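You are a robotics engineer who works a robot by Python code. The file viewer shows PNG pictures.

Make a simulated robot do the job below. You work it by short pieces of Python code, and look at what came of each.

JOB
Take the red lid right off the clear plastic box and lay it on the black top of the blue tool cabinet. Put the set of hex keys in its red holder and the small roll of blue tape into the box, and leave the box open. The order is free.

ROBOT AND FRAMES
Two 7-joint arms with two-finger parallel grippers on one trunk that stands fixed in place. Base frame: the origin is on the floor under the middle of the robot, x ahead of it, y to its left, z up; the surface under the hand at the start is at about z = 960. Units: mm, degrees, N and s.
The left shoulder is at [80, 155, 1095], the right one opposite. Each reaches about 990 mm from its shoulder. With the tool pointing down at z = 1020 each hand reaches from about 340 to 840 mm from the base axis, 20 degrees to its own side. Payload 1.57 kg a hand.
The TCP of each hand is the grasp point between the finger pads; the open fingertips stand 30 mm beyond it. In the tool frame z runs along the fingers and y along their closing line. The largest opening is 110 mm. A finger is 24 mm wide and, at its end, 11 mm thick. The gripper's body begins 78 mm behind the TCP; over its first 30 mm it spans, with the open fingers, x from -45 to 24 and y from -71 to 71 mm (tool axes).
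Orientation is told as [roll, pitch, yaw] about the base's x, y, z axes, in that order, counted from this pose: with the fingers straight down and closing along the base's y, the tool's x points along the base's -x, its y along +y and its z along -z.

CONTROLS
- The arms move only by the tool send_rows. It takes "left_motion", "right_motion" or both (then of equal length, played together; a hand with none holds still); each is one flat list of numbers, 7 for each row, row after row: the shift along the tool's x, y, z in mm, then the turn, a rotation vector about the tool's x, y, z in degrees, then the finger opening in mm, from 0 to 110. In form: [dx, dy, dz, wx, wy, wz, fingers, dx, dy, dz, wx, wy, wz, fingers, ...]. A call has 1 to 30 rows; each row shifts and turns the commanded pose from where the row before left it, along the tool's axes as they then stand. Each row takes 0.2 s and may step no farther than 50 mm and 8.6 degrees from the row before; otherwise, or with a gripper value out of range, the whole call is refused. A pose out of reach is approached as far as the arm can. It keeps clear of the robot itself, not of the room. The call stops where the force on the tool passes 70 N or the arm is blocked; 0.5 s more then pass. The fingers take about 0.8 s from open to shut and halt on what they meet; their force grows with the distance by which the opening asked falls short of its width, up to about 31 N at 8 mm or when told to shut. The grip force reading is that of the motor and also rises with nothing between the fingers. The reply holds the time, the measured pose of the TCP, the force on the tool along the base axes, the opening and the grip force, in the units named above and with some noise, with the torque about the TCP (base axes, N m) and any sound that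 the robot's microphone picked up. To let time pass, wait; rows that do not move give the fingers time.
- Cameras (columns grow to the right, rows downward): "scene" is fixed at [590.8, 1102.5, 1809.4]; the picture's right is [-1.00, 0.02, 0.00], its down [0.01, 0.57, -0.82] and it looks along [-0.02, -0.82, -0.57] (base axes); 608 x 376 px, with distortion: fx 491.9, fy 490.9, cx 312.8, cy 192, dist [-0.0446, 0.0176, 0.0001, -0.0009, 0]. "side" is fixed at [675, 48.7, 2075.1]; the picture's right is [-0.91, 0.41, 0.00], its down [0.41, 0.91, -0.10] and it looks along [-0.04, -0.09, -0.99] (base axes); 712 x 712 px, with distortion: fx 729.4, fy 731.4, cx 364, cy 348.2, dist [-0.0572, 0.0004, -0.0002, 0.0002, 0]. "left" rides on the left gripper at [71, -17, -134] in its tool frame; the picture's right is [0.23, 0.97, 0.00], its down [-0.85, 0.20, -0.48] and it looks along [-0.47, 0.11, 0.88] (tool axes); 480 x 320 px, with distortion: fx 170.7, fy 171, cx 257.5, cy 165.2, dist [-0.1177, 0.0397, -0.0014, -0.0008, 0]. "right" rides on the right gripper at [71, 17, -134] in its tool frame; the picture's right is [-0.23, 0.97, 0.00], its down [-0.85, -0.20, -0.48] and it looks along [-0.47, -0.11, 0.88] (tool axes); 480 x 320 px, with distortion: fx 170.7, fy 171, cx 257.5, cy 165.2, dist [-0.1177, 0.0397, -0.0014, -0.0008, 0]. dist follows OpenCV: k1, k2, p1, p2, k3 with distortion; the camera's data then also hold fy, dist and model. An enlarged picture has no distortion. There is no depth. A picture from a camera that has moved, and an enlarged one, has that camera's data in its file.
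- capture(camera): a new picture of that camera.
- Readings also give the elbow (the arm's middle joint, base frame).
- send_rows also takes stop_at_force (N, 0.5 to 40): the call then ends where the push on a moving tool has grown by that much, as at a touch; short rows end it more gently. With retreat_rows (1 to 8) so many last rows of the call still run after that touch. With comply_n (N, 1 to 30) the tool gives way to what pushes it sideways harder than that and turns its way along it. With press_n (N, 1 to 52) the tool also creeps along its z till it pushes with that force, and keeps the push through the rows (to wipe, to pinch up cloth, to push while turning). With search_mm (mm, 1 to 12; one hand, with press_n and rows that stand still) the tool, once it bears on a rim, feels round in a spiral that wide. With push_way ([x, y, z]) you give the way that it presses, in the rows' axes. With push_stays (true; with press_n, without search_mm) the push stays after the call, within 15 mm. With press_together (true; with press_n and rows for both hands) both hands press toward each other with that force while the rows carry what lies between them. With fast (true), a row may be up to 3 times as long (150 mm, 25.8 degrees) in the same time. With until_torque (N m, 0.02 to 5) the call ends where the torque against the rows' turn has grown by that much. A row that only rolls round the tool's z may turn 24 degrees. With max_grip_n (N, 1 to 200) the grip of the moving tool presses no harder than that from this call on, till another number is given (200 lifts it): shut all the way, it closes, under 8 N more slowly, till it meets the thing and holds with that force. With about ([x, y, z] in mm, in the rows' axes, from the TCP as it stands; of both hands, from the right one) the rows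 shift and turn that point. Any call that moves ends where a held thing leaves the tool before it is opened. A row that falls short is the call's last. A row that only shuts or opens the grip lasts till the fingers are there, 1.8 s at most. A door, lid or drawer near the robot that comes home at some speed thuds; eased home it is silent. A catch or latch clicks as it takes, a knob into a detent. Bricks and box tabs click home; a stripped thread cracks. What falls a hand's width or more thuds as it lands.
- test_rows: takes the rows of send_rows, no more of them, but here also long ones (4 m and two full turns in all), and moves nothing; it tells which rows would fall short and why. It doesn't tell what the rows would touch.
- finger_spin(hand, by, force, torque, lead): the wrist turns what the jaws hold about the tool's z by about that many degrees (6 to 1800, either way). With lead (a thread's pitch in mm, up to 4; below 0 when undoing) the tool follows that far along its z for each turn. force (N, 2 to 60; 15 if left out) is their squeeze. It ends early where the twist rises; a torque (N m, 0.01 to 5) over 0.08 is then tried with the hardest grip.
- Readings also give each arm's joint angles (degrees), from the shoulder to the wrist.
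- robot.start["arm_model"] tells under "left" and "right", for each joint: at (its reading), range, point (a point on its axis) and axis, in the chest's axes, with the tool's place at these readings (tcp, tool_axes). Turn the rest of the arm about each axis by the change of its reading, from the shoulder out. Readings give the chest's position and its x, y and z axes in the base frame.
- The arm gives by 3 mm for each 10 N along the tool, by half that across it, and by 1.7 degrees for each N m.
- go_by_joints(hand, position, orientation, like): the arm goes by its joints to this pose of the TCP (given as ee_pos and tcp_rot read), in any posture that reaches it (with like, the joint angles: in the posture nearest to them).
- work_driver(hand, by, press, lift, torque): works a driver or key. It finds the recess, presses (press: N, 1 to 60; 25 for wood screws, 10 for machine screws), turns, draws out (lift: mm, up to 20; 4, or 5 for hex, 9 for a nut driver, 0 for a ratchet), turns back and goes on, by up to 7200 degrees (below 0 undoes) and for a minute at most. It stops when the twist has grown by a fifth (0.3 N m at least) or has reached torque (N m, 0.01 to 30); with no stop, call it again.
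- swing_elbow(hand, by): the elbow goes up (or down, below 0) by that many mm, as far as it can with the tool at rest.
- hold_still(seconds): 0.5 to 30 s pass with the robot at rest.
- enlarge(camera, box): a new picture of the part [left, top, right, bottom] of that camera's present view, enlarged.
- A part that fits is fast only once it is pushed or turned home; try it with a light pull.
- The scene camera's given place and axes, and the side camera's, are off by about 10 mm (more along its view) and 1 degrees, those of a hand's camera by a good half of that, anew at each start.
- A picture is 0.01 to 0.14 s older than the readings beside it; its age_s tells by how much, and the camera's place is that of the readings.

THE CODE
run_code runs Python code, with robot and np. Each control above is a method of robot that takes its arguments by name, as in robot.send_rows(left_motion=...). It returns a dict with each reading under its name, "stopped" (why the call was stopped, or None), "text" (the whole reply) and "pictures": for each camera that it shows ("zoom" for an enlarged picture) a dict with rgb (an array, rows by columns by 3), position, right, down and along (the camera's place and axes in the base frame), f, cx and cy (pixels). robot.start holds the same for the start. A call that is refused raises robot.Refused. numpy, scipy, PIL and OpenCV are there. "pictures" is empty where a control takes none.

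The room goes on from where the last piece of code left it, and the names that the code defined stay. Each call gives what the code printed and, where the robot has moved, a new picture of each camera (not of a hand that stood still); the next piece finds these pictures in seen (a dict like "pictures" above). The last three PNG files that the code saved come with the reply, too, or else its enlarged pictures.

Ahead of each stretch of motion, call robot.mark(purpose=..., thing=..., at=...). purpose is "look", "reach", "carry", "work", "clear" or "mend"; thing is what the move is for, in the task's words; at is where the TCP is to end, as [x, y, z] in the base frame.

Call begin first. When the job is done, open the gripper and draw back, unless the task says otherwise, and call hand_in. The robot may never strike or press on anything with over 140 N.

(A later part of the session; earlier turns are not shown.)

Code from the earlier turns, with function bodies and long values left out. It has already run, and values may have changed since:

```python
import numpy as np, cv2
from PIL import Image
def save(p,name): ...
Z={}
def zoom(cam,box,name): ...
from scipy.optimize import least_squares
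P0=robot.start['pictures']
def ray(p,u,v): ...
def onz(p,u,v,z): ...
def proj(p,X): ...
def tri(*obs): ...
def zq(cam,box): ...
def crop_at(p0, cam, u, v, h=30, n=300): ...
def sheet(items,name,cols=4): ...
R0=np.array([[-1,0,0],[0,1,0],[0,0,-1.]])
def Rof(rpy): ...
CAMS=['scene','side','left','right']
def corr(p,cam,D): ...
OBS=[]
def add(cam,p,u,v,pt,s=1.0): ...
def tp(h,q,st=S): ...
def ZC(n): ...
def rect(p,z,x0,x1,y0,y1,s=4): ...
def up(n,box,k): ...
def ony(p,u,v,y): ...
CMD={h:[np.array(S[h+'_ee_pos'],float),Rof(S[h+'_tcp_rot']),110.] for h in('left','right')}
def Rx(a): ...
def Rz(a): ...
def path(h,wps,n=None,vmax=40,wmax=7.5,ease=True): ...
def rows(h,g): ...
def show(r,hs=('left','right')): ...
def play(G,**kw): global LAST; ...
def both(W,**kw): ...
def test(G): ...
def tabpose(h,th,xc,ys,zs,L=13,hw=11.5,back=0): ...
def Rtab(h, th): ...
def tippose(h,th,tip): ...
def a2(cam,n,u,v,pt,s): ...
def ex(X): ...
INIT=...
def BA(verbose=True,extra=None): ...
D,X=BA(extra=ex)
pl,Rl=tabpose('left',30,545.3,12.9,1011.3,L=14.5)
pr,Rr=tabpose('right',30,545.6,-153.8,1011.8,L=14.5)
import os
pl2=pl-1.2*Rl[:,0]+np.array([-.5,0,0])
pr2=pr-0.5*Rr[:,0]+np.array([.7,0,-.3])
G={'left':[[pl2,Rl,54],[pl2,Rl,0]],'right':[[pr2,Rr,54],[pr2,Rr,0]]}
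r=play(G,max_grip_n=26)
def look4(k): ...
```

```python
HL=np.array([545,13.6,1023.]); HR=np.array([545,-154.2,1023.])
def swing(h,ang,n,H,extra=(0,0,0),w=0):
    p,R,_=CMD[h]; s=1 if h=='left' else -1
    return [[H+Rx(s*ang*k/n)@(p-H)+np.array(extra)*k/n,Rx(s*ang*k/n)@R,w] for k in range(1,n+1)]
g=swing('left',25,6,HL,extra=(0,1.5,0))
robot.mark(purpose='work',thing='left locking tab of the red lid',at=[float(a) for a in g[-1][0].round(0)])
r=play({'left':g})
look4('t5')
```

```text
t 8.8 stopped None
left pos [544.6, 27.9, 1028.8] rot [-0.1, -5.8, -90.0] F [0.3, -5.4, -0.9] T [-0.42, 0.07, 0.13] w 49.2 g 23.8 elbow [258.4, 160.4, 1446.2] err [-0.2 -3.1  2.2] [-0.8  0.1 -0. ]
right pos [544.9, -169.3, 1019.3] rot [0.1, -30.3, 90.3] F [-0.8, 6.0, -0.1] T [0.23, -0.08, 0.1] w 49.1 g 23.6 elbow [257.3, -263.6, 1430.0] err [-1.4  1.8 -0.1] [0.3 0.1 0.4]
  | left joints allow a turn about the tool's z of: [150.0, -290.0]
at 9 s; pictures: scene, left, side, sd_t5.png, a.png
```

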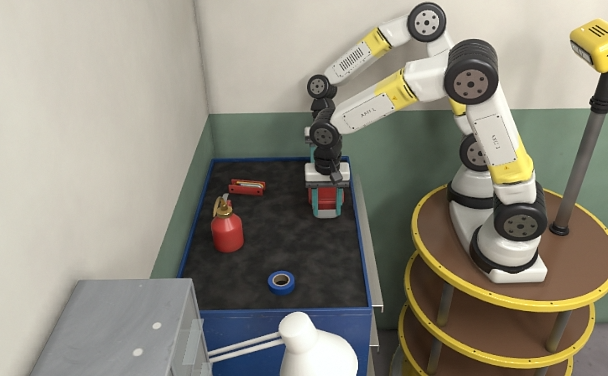

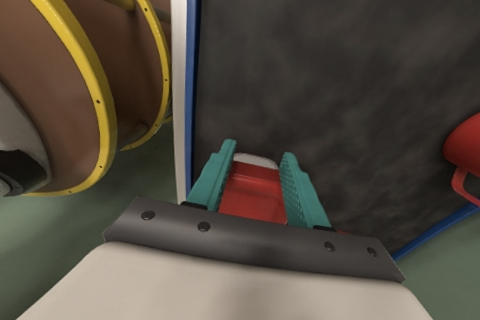

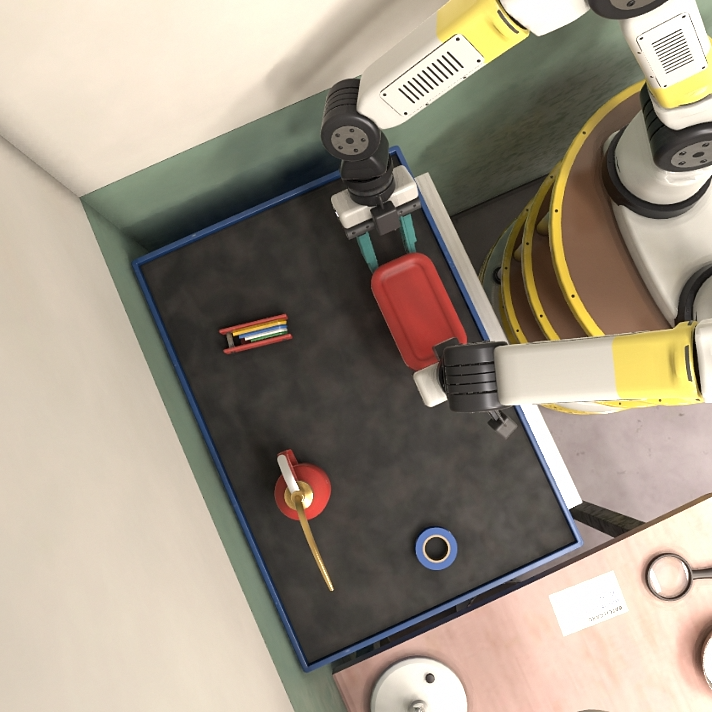

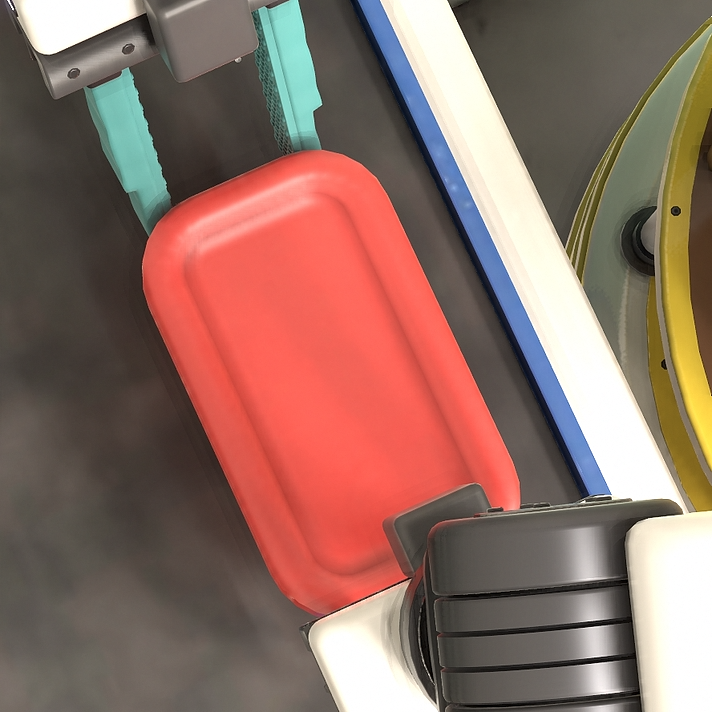

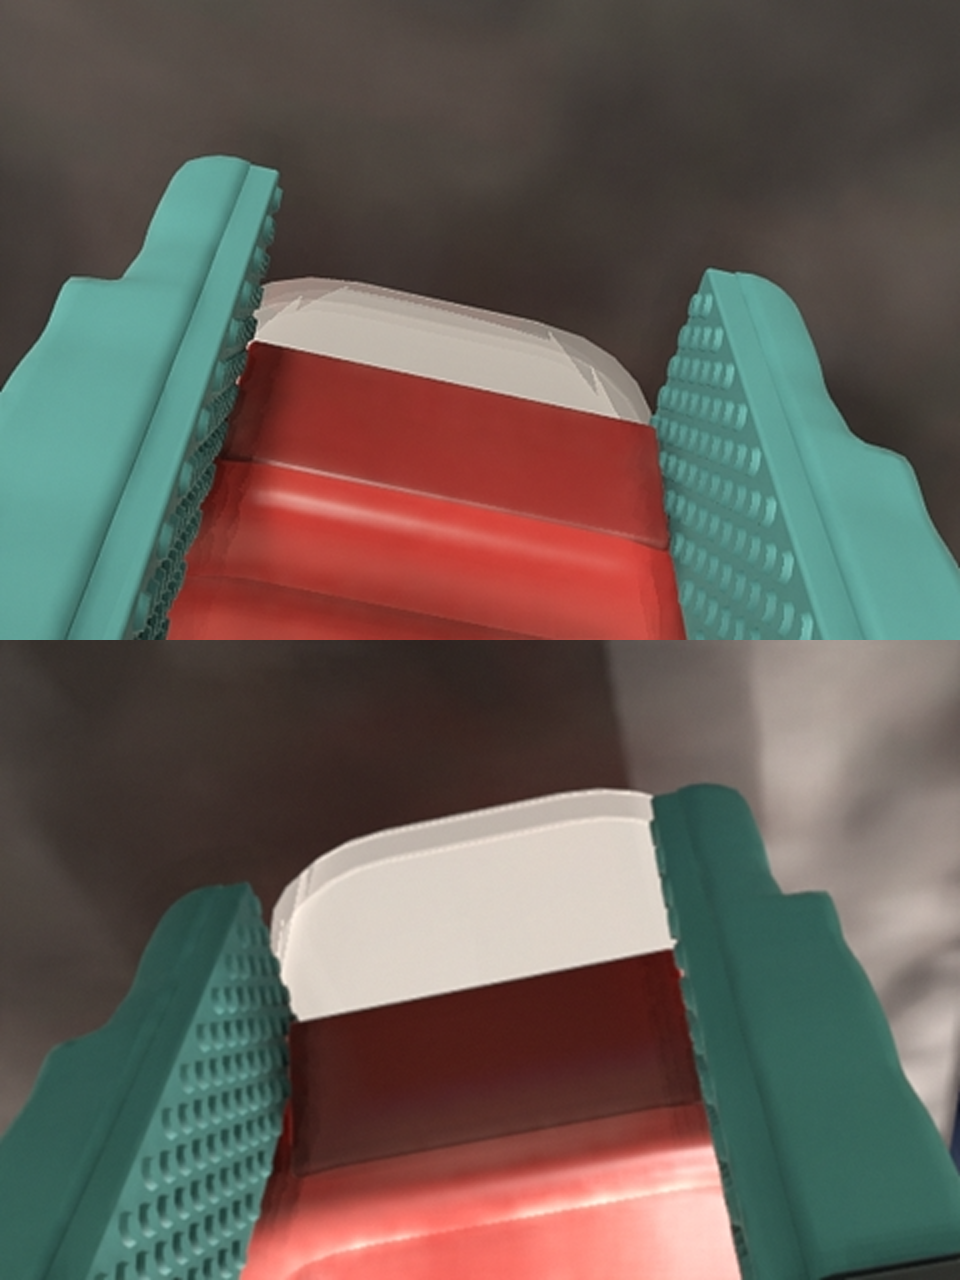

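```python
ST4=r
zoom('scene',[300,192,350,223],'sc_tab5')
def onx(p,u,v,x):
    o,d=ray(p,u,v); return o+d*(x-o[0])/d[0]
def edge(p,a,b,W=48.8):
    # two corners of an edge along x, of width W -> midpoint
    (o,d1),(o,d2)=ray(p,*a),ray(p,*b)
    A=np.stack([-d1,d2],1); t=np.linalg.lstsq(A,np.array([W,0,0]),rcond=None)[0]
    return (o+(t[0]*d1+t[1]*d2)/2).round(1)
h2=lambda u,v:(u/2,v/2)
print('t4 bottom',edge(ZC('l_t4'),h2(256,313),h2(667,399)),'top',edge(ZC('l_t4'),h2(216,480),h2(657,568)))
print('t5 bottom',edge(ZC('l_t5'),h2(251,341),h2(657,426)),'top',edge(ZC('l_t5'),h2(217,459),h2(668,549)))
Image.fromarray(np.vstack([Z['sc_tab']['rgb'],Z['sc_tab5']['rgb']])).resize((912,1134),Image.BICUBIC).save('a.png')
print(r['text'])
```

```text
t4 bottom [ 545.4   13.6 1001. ] top [ 545.6   13.7 1022.8]
t5 bottom [ 544.8   17.7 1004.4] top [ 544.8   16.8 1025.9]
time_s: 8.8
left_ee_pos: [544.6, 27.9, 1028.8]
left_tcp_rot: [-0.1, -5.8, -90.0]
left_wrist_force: [0.3, -5.4, -0.9]
left_torque: [-0.42, 0.07, 0.13]
left_width: 49.2
left_grip_force: 23.8
left_joint angles: [-15.1, 22.4, 0.4, 106.7, -4.3, 51.8, -71.9]
left_elbow: [258.4, 160.4, 1446.2]
right_ee_pos: [544.9, -169.3, 1019.3]
right_tcp_rot: [0.1, -30.3, 90.3]
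right_wrist_force: [-0.8, 6.0, -0.1]
right_torque: [0.23, -0.08, 0.1]
right_width: 49.1
right_grip_force: 23.6
right_joint angles: [18.8, 22.3, 6.3, 107.5, 21.8, 57.2, -116.1]
right_elbow: [257.3, -263.6, 1430.0]
left joints allow a turn about the tool's z of: [150.0, -290.0]
chest position: [82.7, -0.7, 1094.6]
chest axes: [[1.0, 0.0001, -0.0032], [-0.0001, 1.0, 0.0006], [0.0032, -0.0006, 1.0]]
at 9 s; pictures: sc_tab5.png, a.png
```

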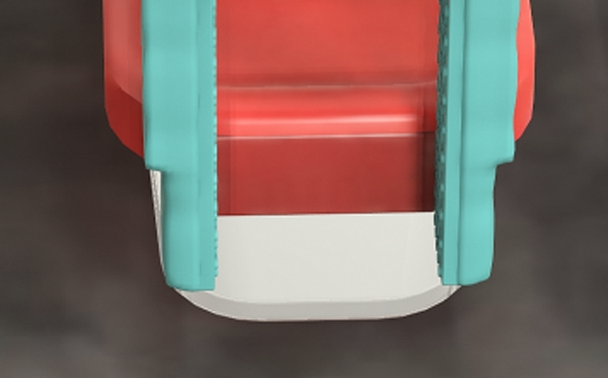

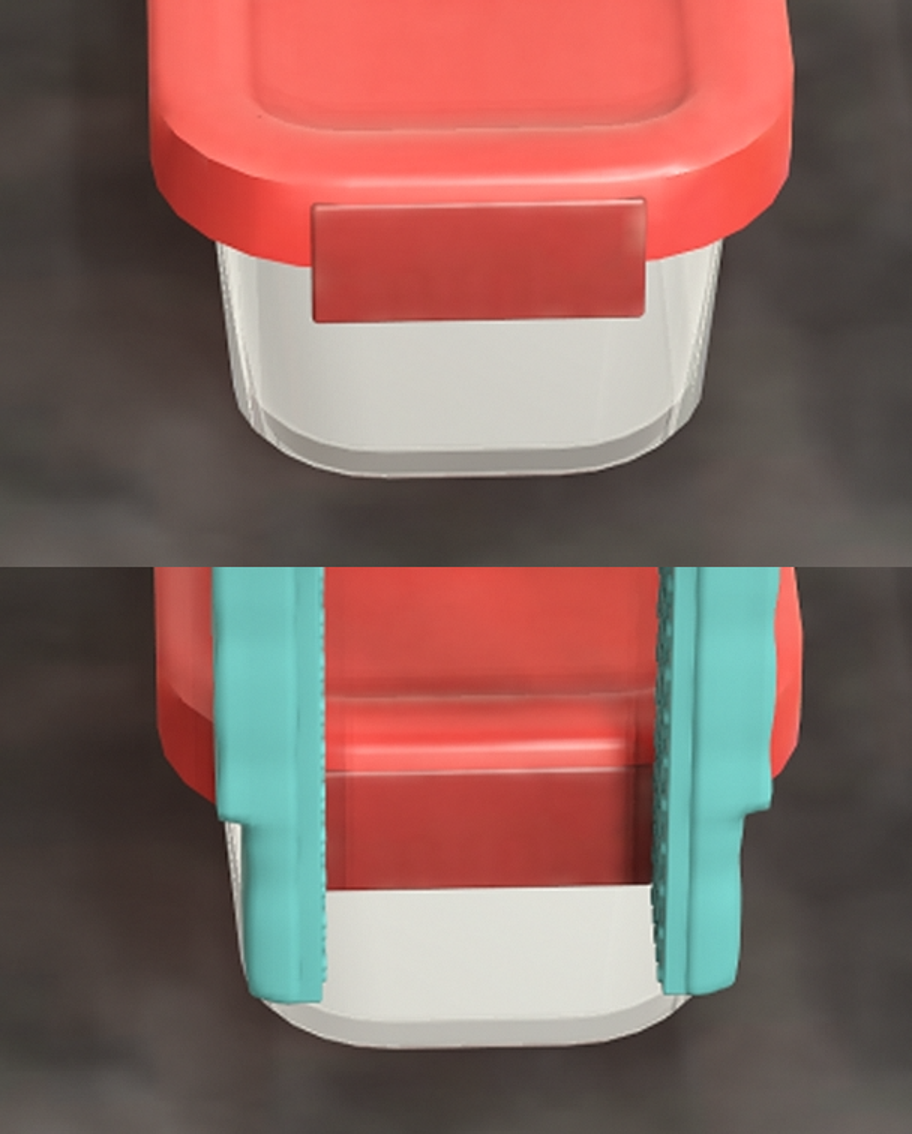

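```python
p,R,_=CMD['left']; pL=H=None
tl=HL+Rx(-1.2)@(p-HL)+np.array([0,-2.5,14]); 
G=both({'left':[(tl,Rx(-1.2)@R,0)],'right':[(CMD['right'][0]+[0,0,15],CMD['right'][1],0)]},vmax=5)
print(len(G['left']))
robot.mark(purpose='work',thing='red lid',at=[float(a) for a in tl.round(0)])
r=play(G); ST5=r
zoom('scene',[300,188,350,219],'sc_tab6'); look4('t6')
```

```text
3
t 9.9 stopped None
left pos [544.3, 27.7, 1040.5] rot [0.0, -6.2, -89.9] F [2.4, -2.9, 0.4] T [-0.18, 0.02, 0.11] w 49.2 g 24.1 elbow [248.6, 165.9, 1448.2] err [-0.5 -0.9  0.2] [-0.  -0.   0.1]
right pos [545.7, -170.9, 1035.0] rot [-0.1, -30.0, 90.6] F [-1.6, 2.3, -3.5] T [-0.21, -0.09, 0.19] w 49.1 g 23.5 elbow [249.5, -262.3, 1434.2] err [-0.6  0.2  0.6] [ 0.  -0.1  0.5]
  | left joints allow a turn about the tool's z of: [150.0, -300.0]
  | right joints allow a turn about the tool's z of: [320.0, -130.0]
at 10 s; pictures: scene, right, left, side, sc_tab6.png, sd_t6.png, a.png
```

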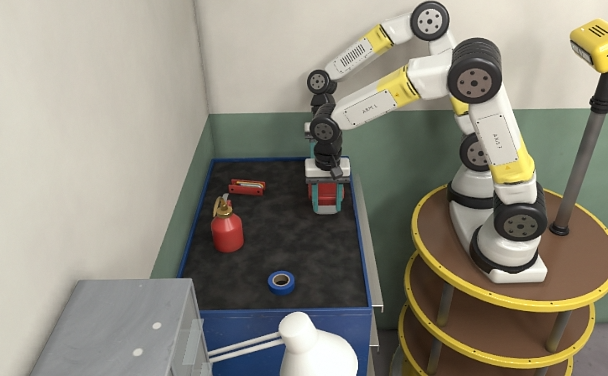

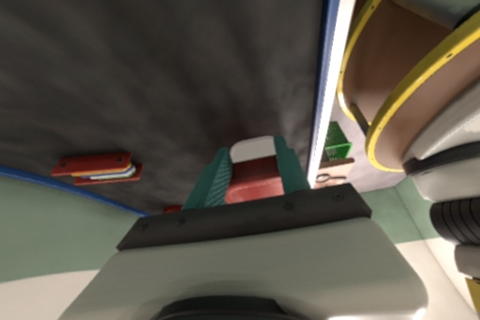

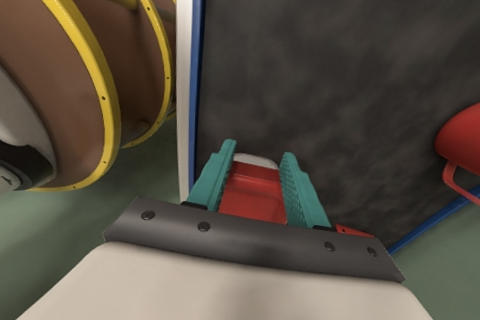

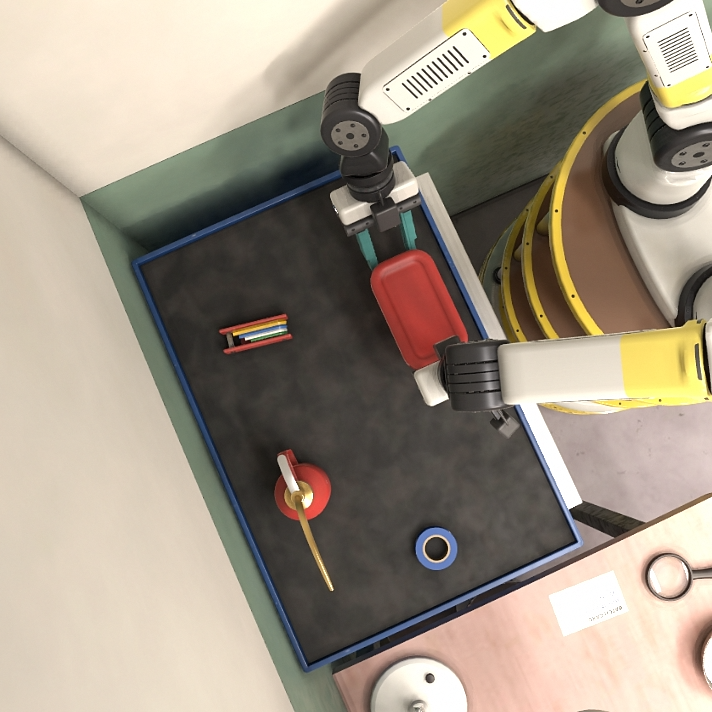

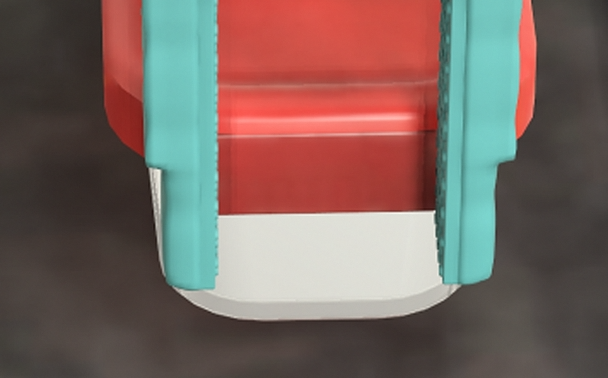

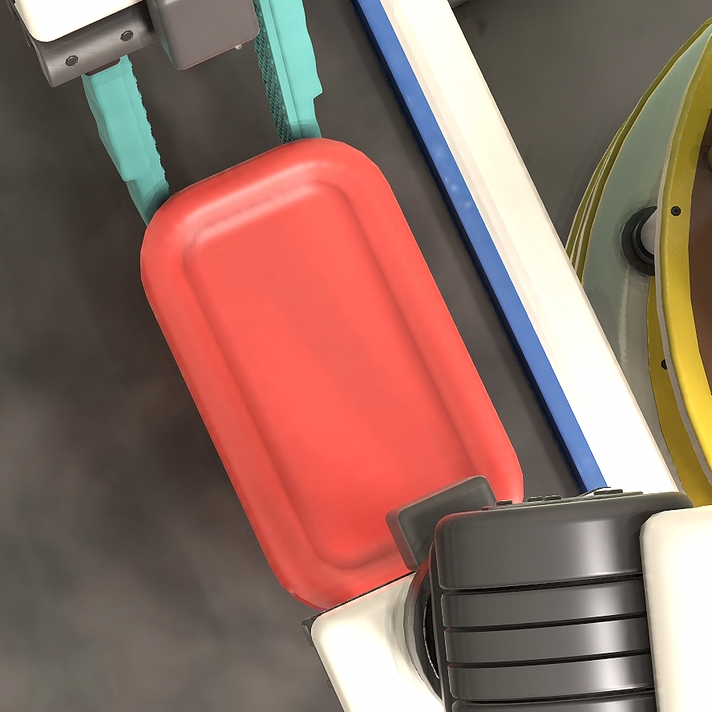

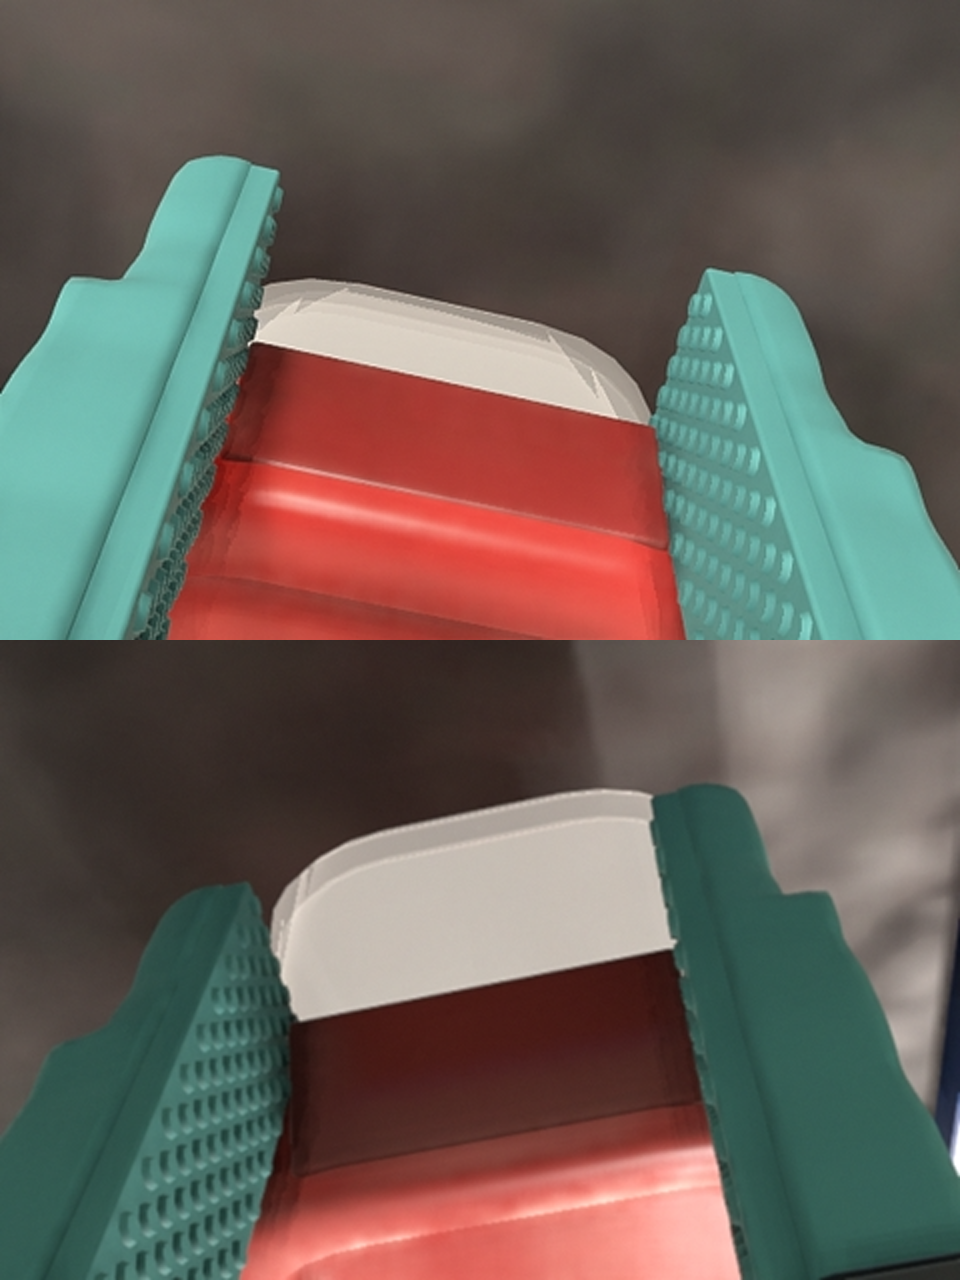

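```python
PC={c:corr(P0[c],c,D) for c in CAMS}
print('lamp head',tri((PC['scene'],296,322),(PC['left'],408,218)), tri((PC['scene'],318,360),(PC['left'],394,183)))
q=ZC('sc_tape'); a=onz(q,300,227,X['tape'][2]); print('tape bottom',ony(q,301,263,a[1]))
q=ZC('sc_hex'); a=tri((ZC('sd_hex'),562,350),(q,419,210))[0]; print(a,'hex bottom',ony(q,421,268,a[1]+1.5))
def RL(lean,yaw): return Rx(-lean)@Rz(yaw)@R0
from scipy.interpolate import PchipInterpolator as Pc
def keyed(keys,n):
    # keys: (t, tip xyz, lean, yaw, width)
    K=np.array([[k[0],*k[1],k[2],k[3],k[4]] for k in keys],float); f=Pc(K[:,0],K[:,1:])
    g=[]
    for t in np.linspace(K[0,0],K[-1,0],n+1)[1:]:
        v=f(t); R=RL(v[3],v[4]); g.append([v[:3]-30*R[:,2],R,float(v[5])])
    return g
def stepmax(h,g):
    r=np.array(rows(h,g)).reshape(-1,7); return np.linalg.norm(r[:,:3],axis=1).max().round(1),np.linalg.norm(r[:,3:6],axis=1).max().round(2)
SAVE={h:list(v) for h,v in CMD.items()}
down={'left':[(CMD['left'][0]+[0,-.5,-13],CMD['left'][1],0)],'right':[(CMD['right'][0]+[0,0,-15.3],CMD['right'][1],0)]}
CMD['left']=[down['left'][0][0],CMD['left'][1],62]
t0=CMD['left'][0]+30*CMD['left'][1][:,2]; print(t0)
zf=RL(71,90)[:,2]; TIPF=np.array([545,-52,976.])
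keys=[(0,t0,6.2,-90,62),(2,t0+[0,22,20],8,-84,62),(6,[545,62,1052],16,-53,64),(12,[545,68,1056],35,-8,70),(18,[545,60,1040],54,39,90),(24,TIPF-zf*92,69,85,106),(26,TIPF-zf*55,71,90,106),(29,TIPF-zf*14,71,90,106)]
g=keyed(keys,29); print(stepmax('left',g))
def lowest(p,R,w):
    pts=[[sx*12,sy*(w/2+11),30] for sx in(-1,1) for sy in(-1,1)]+[[x,y,-78] for x in(-24,24) for y in(-71,71)]+[[-45,y,-78] for y in(-18,18)]+[[90,y,-125] for y in (-35,35)]
    return p+np.array(pts)@R.T
for k,(p,R,w) in enumerate(g):
    P=lowest(p,R,w); print(k,p.round(0),'minz',P[:,2].min().round(0),'tip miny',P[:4,1].min().round(0),'tipminz',P[:4,2].min().round(0),'wrist',(p-243*R[:,2]).round(0))
CMD['left']=SAVE['left']
gt=[list(down['left'][0])]+g
test({'left':gt})
```

```text
lamp head (array([ 612.9,  566.1, 1187. ]), [2.7, 2.7]) (array([ 575.4,  571.4, 1094.5]), [5.4, 5.4])
tape bottom [658.95778831 289.95969812 960.4634424 ]
[ 729.5 -118.5  988.1] hex bottom [ 730.40853086 -117.          961.28692275]
[544.8         24.8544435  997.45349421]
(np.float64(20.2), np.float64(9.42))
0 [ 545.   41. 1038.] minz 1006.0 tip miny 24.0 tipminz 1006.0 wrist [ 545.   71. 1279.]
1 [ 545.   51. 1047.] minz 1015.0 tip miny 31.0 tipminz 1015.0 wrist [ 545.   85. 1288.]
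2 [ 545.   57. 1057.] minz 1025.0 tip miny 32.0 tipminz 1025.0 wrist [ 545.   97. 1297.]
3 [ 545.   63. 1068.] minz 1034.0 tip miny 31.0 tipminz 1034.0 wrist [ 545.  110. 1306.]
4 [ 545.   67. 1077.] minz 1040.0 tip miny 30.0 tipminz 1040.0 wrist [ 545.  124. 1313.]
5 [ 545.   70. 1081.] minz 1042.0 tip miny 28.0 tipminz 1042.0 wrist [ 545.  137. 1314.]
6 [ 545.   73. 1082.] minz 1041.0 tip miny 27.0 tipminz 1041.0 wrist [ 545.  151. 1312.]
7 [ 545.   76. 1082.] minz 1039.0 tip miny 26.0 tipminz 1039.0 wrist [ 545.  166. 1308.]
8 [ 545.   79. 1082.] minz 1036.0 tip miny 26.0 tipminz 1036.0 wrist [ 545.  181. 1303.]
9 [ 545.   81. 1082.] minz 1034.0 tip miny 27.0 tipminz 1034.0 wrist [ 545.  197. 1296.]
10 [ 545.   84. 1081.] minz 1031.0 tip miny 28.0 tipminz 1031.0 wrist [ 545.  211. 1288.]
11 [ 545.   85. 1081.] minz 1029.0 tip miny 29.0 tipminz 1029.0 wrist [ 545.  225. 1280.]
12 [ 545.   86. 1079.] minz 1026.0 tip miny 31.0 tipminz 1026.0 wrist [ 545.  237. 1270.]
13 [ 545.   87. 1076.] minz 1020.0 tip miny 30.0 tipminz 1020.0 wrist [ 545.  248. 1258.]
14 [ 545.   87. 1072.] minz 1014.0 tip miny 29.0 tipminz 1014.0 wrist [ 545.  258. 1245.]
15 [ 545.   86. 1067.] minz 1008.0 tip miny 28.0 tipminz 1008.0 wrist [ 545.  267. 1230.]
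16 [ 545.   85. 1063.] minz 1003.0 tip miny 29.0 tipminz 1003.0 wrist [ 545.  274. 1215.]
17 [ 545.   84. 1058.] minz 999.0 tip miny 30.0 tipminz 999.0 wrist [ 545.  281. 1200.]
18 [ 545.   83. 1052.] minz 996.0 tip miny 32.0 tipminz 996.0 wrist [ 545.  286. 1185.]
19 [ 545.   81. 1046.] minz 993.0 tip miny 33.0 tipminz 993.0 wrist [ 545.  291. 1168.]
20 [ 545.   78. 1038.] minz 992.0 tip miny 35.0 tipminz 992.0 wrist [ 545.  294. 1150.]
21 [ 545.   74. 1031.] minz 992.0 tip miny 35.0 tipminz 992.0 wrist [ 545.  295. 1133.]
22 [ 545.   69. 1024.] minz 991.0 tip miny 33.0 tipminz 991.0 wrist [ 545.  294. 1117.]
23 [ 545.   63. 1017.] minz 990.0 tip miny 29.0 tipminz 990.0 wrist [ 545.  290. 1104.]
24 [ 545.   48. 1010.] minz 987.0 tip miny 15.0 tipminz 987.0 wrist [ 545.  276. 1092.]
25 [ 545.   28. 1004.] minz 983.0 tip miny -4.0 tipminz 983.0 wrist [ 545.  258. 1083.]
26 [545.  14. 999.] minz 978.0 tip miny -18.0 tipminz 978.0 wrist [ 545.  244. 1078.]
27 [545.   1. 994.] minz 973.0 tip miny -31.0 tipminz 973.0 wrist [ 545.  231. 1073.]
28 [545. -10. 990.] minz 969.0 tip miny -43.0 tipminz 969.0 wrist [ 545.  219. 1069.]
every row is in reach
at 10 s; pictures: scene, side
```

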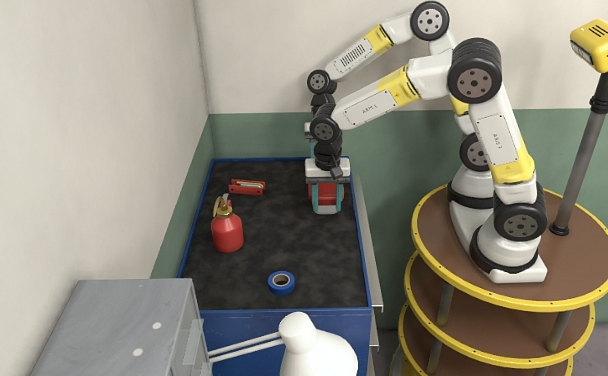

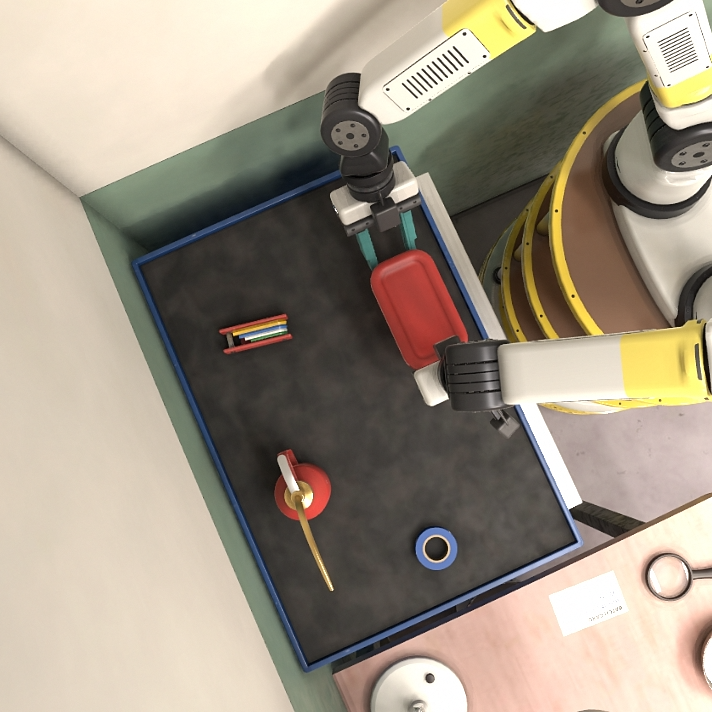

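```python
robot.mark(purpose='carry',thing='clear plastic box',at=[float(a) for a in down['left'][0][0].round(0)])
G=both(down,vmax=6)
G['left'].append([G['left'][-1][0],G['left'][-1][1],0]); 
r=play(G)
r=play({'left':[[CMD['left'][0],CMD['left'][1],62]]})
keys=[(0,t0,6.2,-90,62),(2,t0+[0,22,20],8,-84,62),(6,[545,62,1052],16,-53,64),(12,[545,68,1056],35,-8,70),(18,[545,60,1040],54,39,90),(24,TIPF-zf*92,69,85,106),(26,TIPF-zf*62,71,90,106)]
g=keyed(keys,30); print(stepmax('left',g))
if not r['stopped'] and r['left_width']>58:
    robot.mark(purpose='reach',thing='clear plastic box',at=[float(a) for a in (TIPF-30*zf).round(0)])
    r=play({'left':g}); ST6=r
    zoom('left',[170,90,350,210],'l_b1'); zoom('side',[335,215,535,415],'sd_b1')
```

```text
t 11.2 stopped None
left pos [544.0, 26.5, 1027.0] rot [-0.2, -6.1, -89.8] F [0.5, -0.9, -1.6] T [0.12, -0.06, 0.04] w 49.2 g 24.1 elbow [261.2, 162.7, 1445.1] err [-0.8 -1.6 -0.3] [0.1 0.2 0.2]
right pos [545.3, -170.9, 1018.9] rot [0.0, -30.2, 90.4] F [-1.3, 2.0, 1.1] T [0.01, 0.04, 0.2] w 49.1 g 23.5 elbow [254.6, -264.1, 1430.8] err [-1.   0.2 -0.2] [0.2 0.  0.4]
  | left joints allow a turn about the tool's z of: [150.0, -290.0]
  | right joints allow a turn about the tool's z of: [320.0, -130.0]
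t 11.9 stopped None
left pos [544.2, 27.0, 1027.4] rot [-0.2, -6.1, -89.8] F [0.8, -0.4, -0.7] T [0.02, -0.01, 0.01] w 62.1 g 0.1 elbow [261.2, 162.7, 1445.1] err [-0.6 -1.1  0.1] [0.1 0.2 0.2]
right pos [545.8, -171.4, 1019.2] rot [0.0, -29.7, 90.0] F [0.0, -0.1, -1.5] T [-0.09, 0.04, -0.05] w 49.1 g 23.6 elbow [255.8, -264.8, 1432.1] err [-0.5 -0.3  0.1] [-0.3 -0.   0. ]
  | left joints allow a turn about the tool's z of: [150.0, -290.0]
(np.float64(15.1), np.float64(8.17))
t 18.3 stopped None
left pos [546.8, 34.2, 1005.4] rot [0.6, 71.2, 90.1] F [0.7, 0.2, 0.3] T [-0.01, 0.03, -0.03] w 105.9 g 0.0 elbow [349.1, 228.2, 1372.8] err [ 1.8 -0.8 -0.6] [-0.2  0.2 -0.5]
right pos [545.9, -170.9, 1019.2] rot [0.0, -29.8, 90.0] F [0.1, -0.2, -1.3] T [-0.03, -0.03, 0.01] w 49.1 g 23.6 elbow [255.8, -264.8, 1432.1] err [-0.4  0.2  0.1] [-0.2 -0.   0. ]
  | left joints allow a turn about the tool's z of: [310.0, -150.0]
at 18 s; pictures: scene, right, left, side, l_b1.png, sd_b1.png
```

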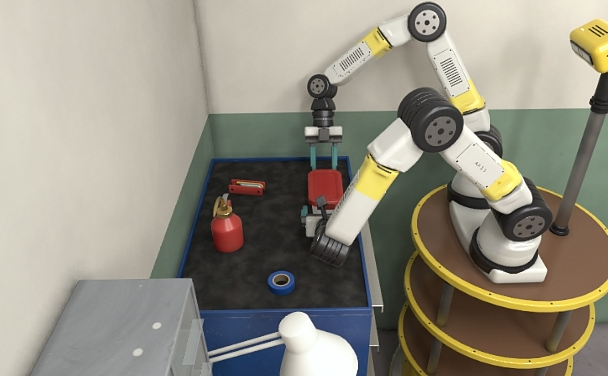

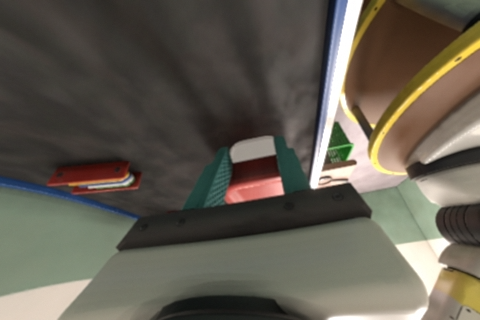

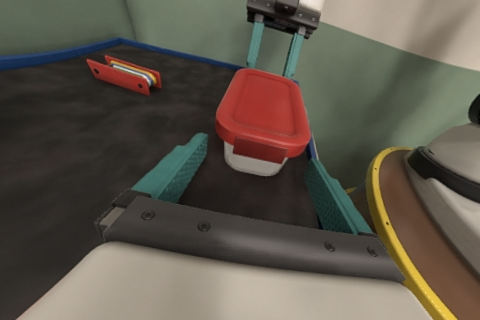

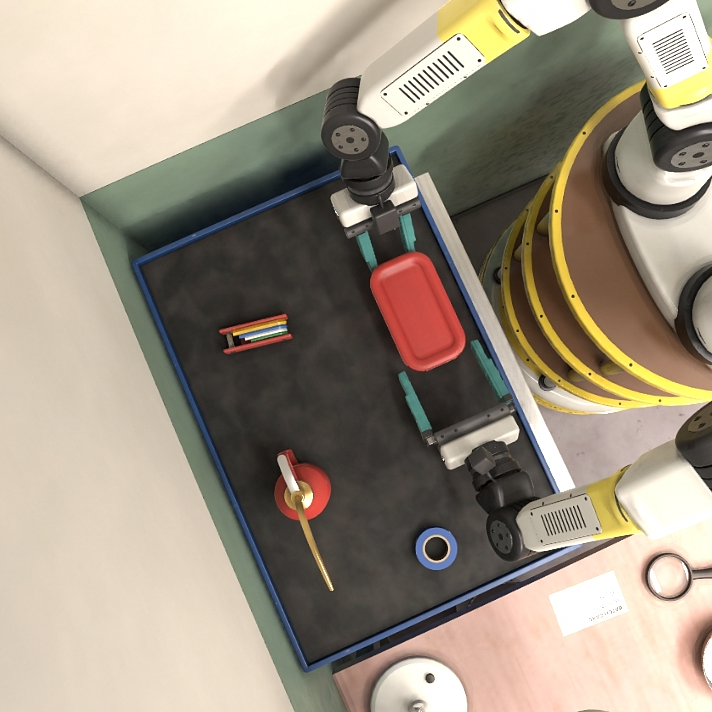

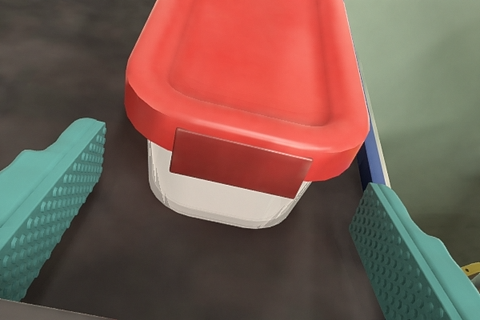

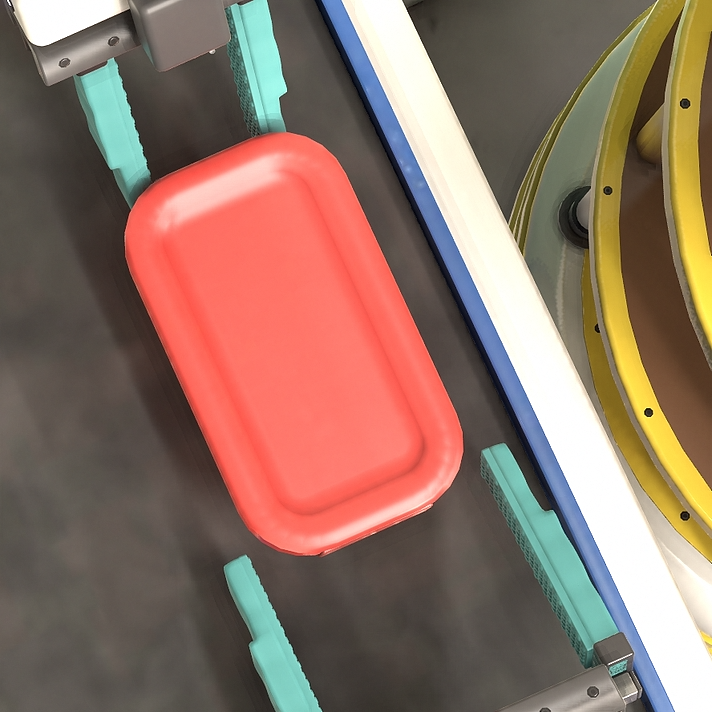

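```python
print('top',edge(ZC('l_b1'),(311,160),(177,128)),'bot',edge(ZC('l_b1'),(296,198),(170,170)))
Rf=RL(71,90); pf=TIPF-30*zf+np.array([-1.5,0,0.5])
g=path('left',[(pf,Rf,98)],vmax=14)
g=[[p,R,106 if k<len(g)-2 else w] for k,(p,R,w) in enumerate(g)]
print(len(g))
robot.mark(purpose='reach',thing='clear plastic box',at=[float(a) for a in pf.round(0)])
r=play({'left':g}); ST7=r
zoom('left',[150,70,370,216],'l_b2'); zoom('right',[200,110,320,190],'r_b2')
```

```text
top [ 546.6   14.6 1019.2] bot [ 546.4   17.9 1001.9]
6
t 19.7 stopped None
left pos [542.8, -24.4, 986.2] rot [0.6, 71.2, 90.4] F [0.2, 0.4, 0.3] T [0.02, -0.02, 0.0] w 97.8 g 0.0 elbow [361.2, 202.6, 1366.0] err [-0.7 -0.8 -0.1] [-0.2  0.2 -0.2]
right pos [545.8, -171.0, 1019.2] rot [0.0, -29.8, 90.0] F [-0.2, 0.4, -0.8] T [-0.08, 0.02, -0.01] w 49.1 g 23.9 elbow [255.8, -264.8, 1432.1] err [-0.5  0.1  0.1] [-0.2 -0.   0. ]
  | left joints allow a turn about the tool's z of: [200.0, -150.0]
at 20 s; pictures: scene, left, side, l_b2.png, r_b2.png
```

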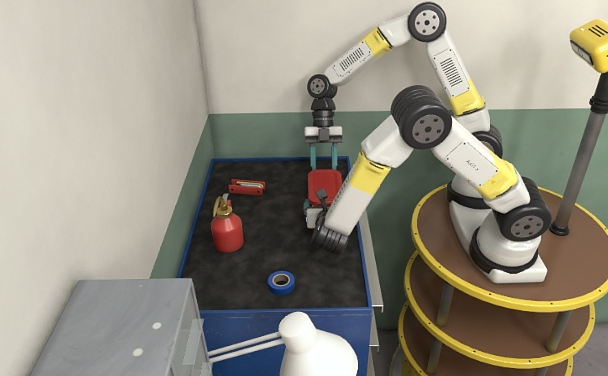

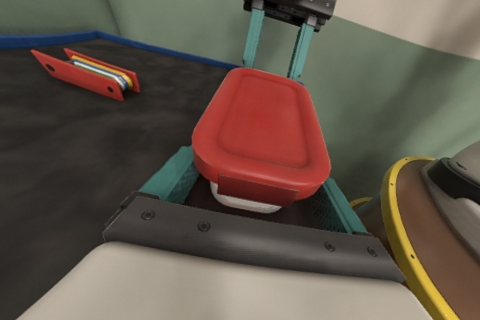

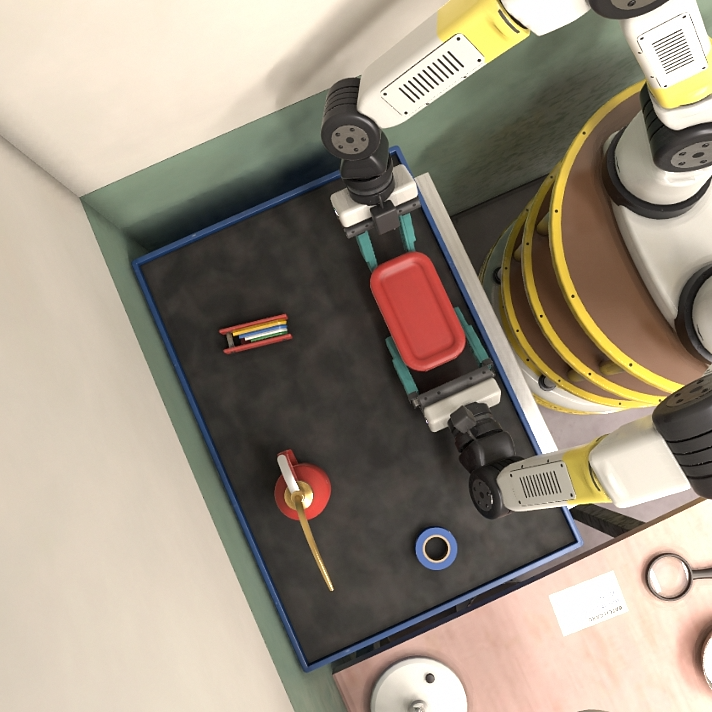

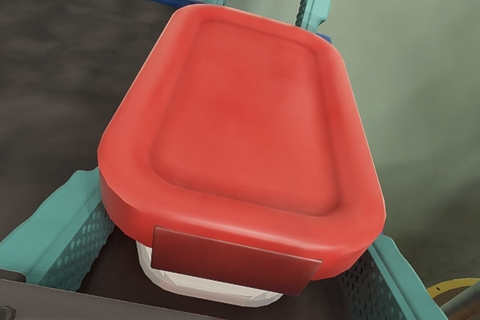

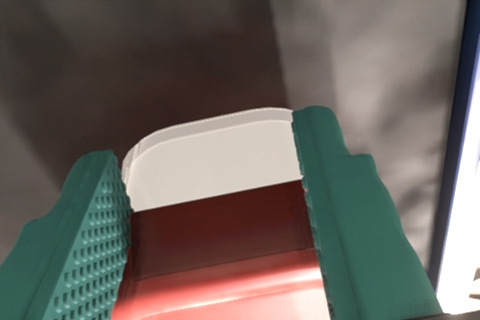

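```python
pf=pf+np.array([2.0,0,0])
robot.mark(purpose='work',thing='clear plastic box',at=[float(a) for a in pf.round(0)])
r=play({'left':[[pf,Rf,88],[pf,Rf,0],[pf,Rf,0]],'right':[list(CMD['right'])]},max_grip_n=200); ST8=r
zoom('left',[150,70,370,216],'l_b3')
```

```text
t 21.0 stopped None
left pos [545.0, -23.4, 987.3] rot [-0.6, 71.1, 89.4] F [0.4, 2.2, 1.2] T [-0.03, -0.05, -0.03] w 78.6 g 31.3 elbow [361.6, 197.7, 1364.4] err [-0.5  0.2  1. ] [-0.1 -0.2 -0. ]
right pos [545.7, -171.4, 1019.3] rot [0.2, -29.8, 90.3] F [-0.6, -1.2, -1.4] T [-0.02, 0.03, 0.21] w 48.7 g 30.9 elbow [256.9, -266.6, 1430.1] err [-0.6 -0.3  0.2] [-0.2  0.2  0.4]
  | left joints allow a turn about the tool's z of: [200.0, -140.0]
  | right joints allow a turn about the tool's z of: [320.0, -130.0]
at 21 s; pictures: scene, left, side, l_b3.png
```

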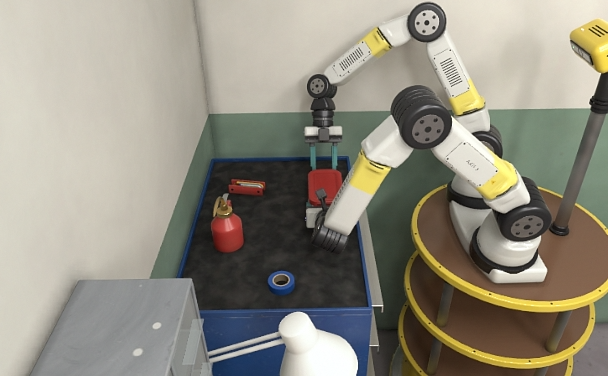

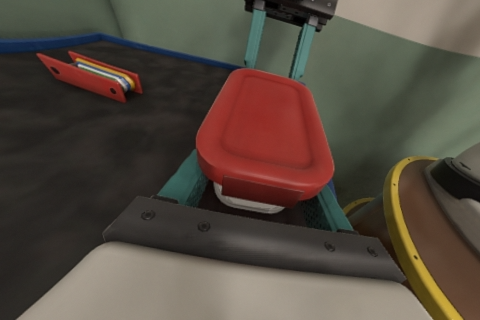

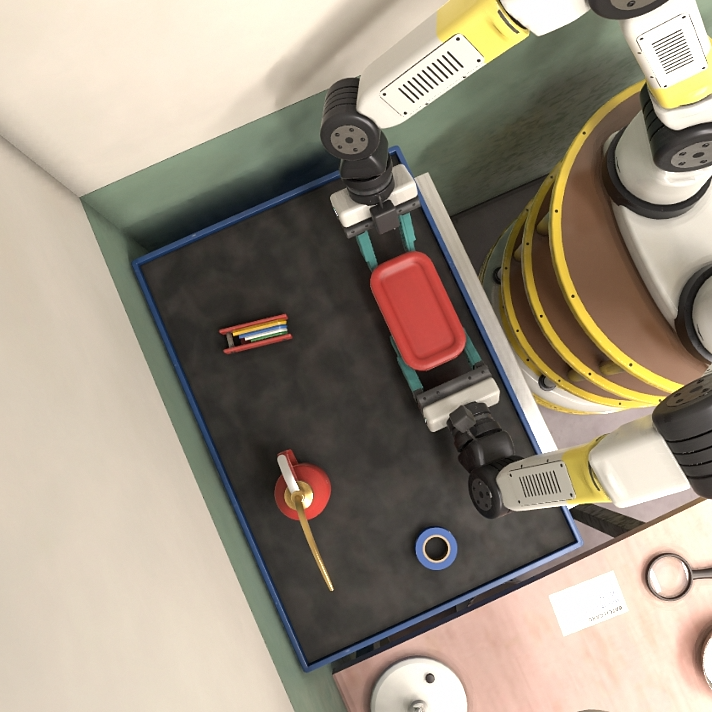

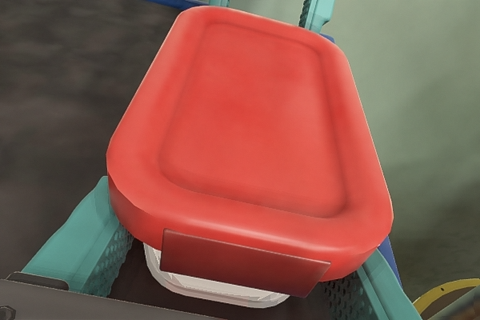

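```python
PIV=np.array([545,10,1018.])
p,R,_=CMD['right']; n=5
gr=[[PIV+Rx(-2.0*k/n)@(p-PIV)+np.array([0,0,8.*k/n]),Rx(-2.0*k/n)@R,0] for k in range(1,n+1)]
gl=[[pf+np.array([0,0,-2.*k/n]),Rf,0] for k in range(1,n+1)]
robot.mark(purpose='work',thing='red lid',at=[float(a) for a in gr[-1][0].round(0)])
r=play({'left':gl,'right':gr}); ST9=r
zoom('left',[150,60,370,216],'l_b4'); zoom('right',[200,110,320,190],'r_b4')
```

```text
t 22.5 stopped None
left pos [544.5, -22.9, 987.2] rot [-0.6, 71.0, 89.4] F [-1.1, 0.9, 9.2] T [0.1, -0.02, -0.01] w 78.6 g 30.8 elbow [360.2, 201.3, 1369.7] err [-1.   0.7  2.9] [-0.  -0.2 -0. ]
right pos [544.2, -170.7, 1032.6] rot [-0.1, -27.9, 90.3] F [0.0, 0.6, 0.6] T [-0.06, 0.03, 0.04] w 48.7 g 30.4 elbow [243.7, -259.0, 1435.1] err [-2.1  0.2 -0.8] [-0.1 -0.1  0.3]
  | left joints allow a turn about the tool's z of: [200.0, -150.0]
  | right joints allow a turn about the tool's z of: [320.0, -130.0]
  | heard: pop
at 22 s; pictures: scene, right, side, l_b4.png, r_b4.png
```

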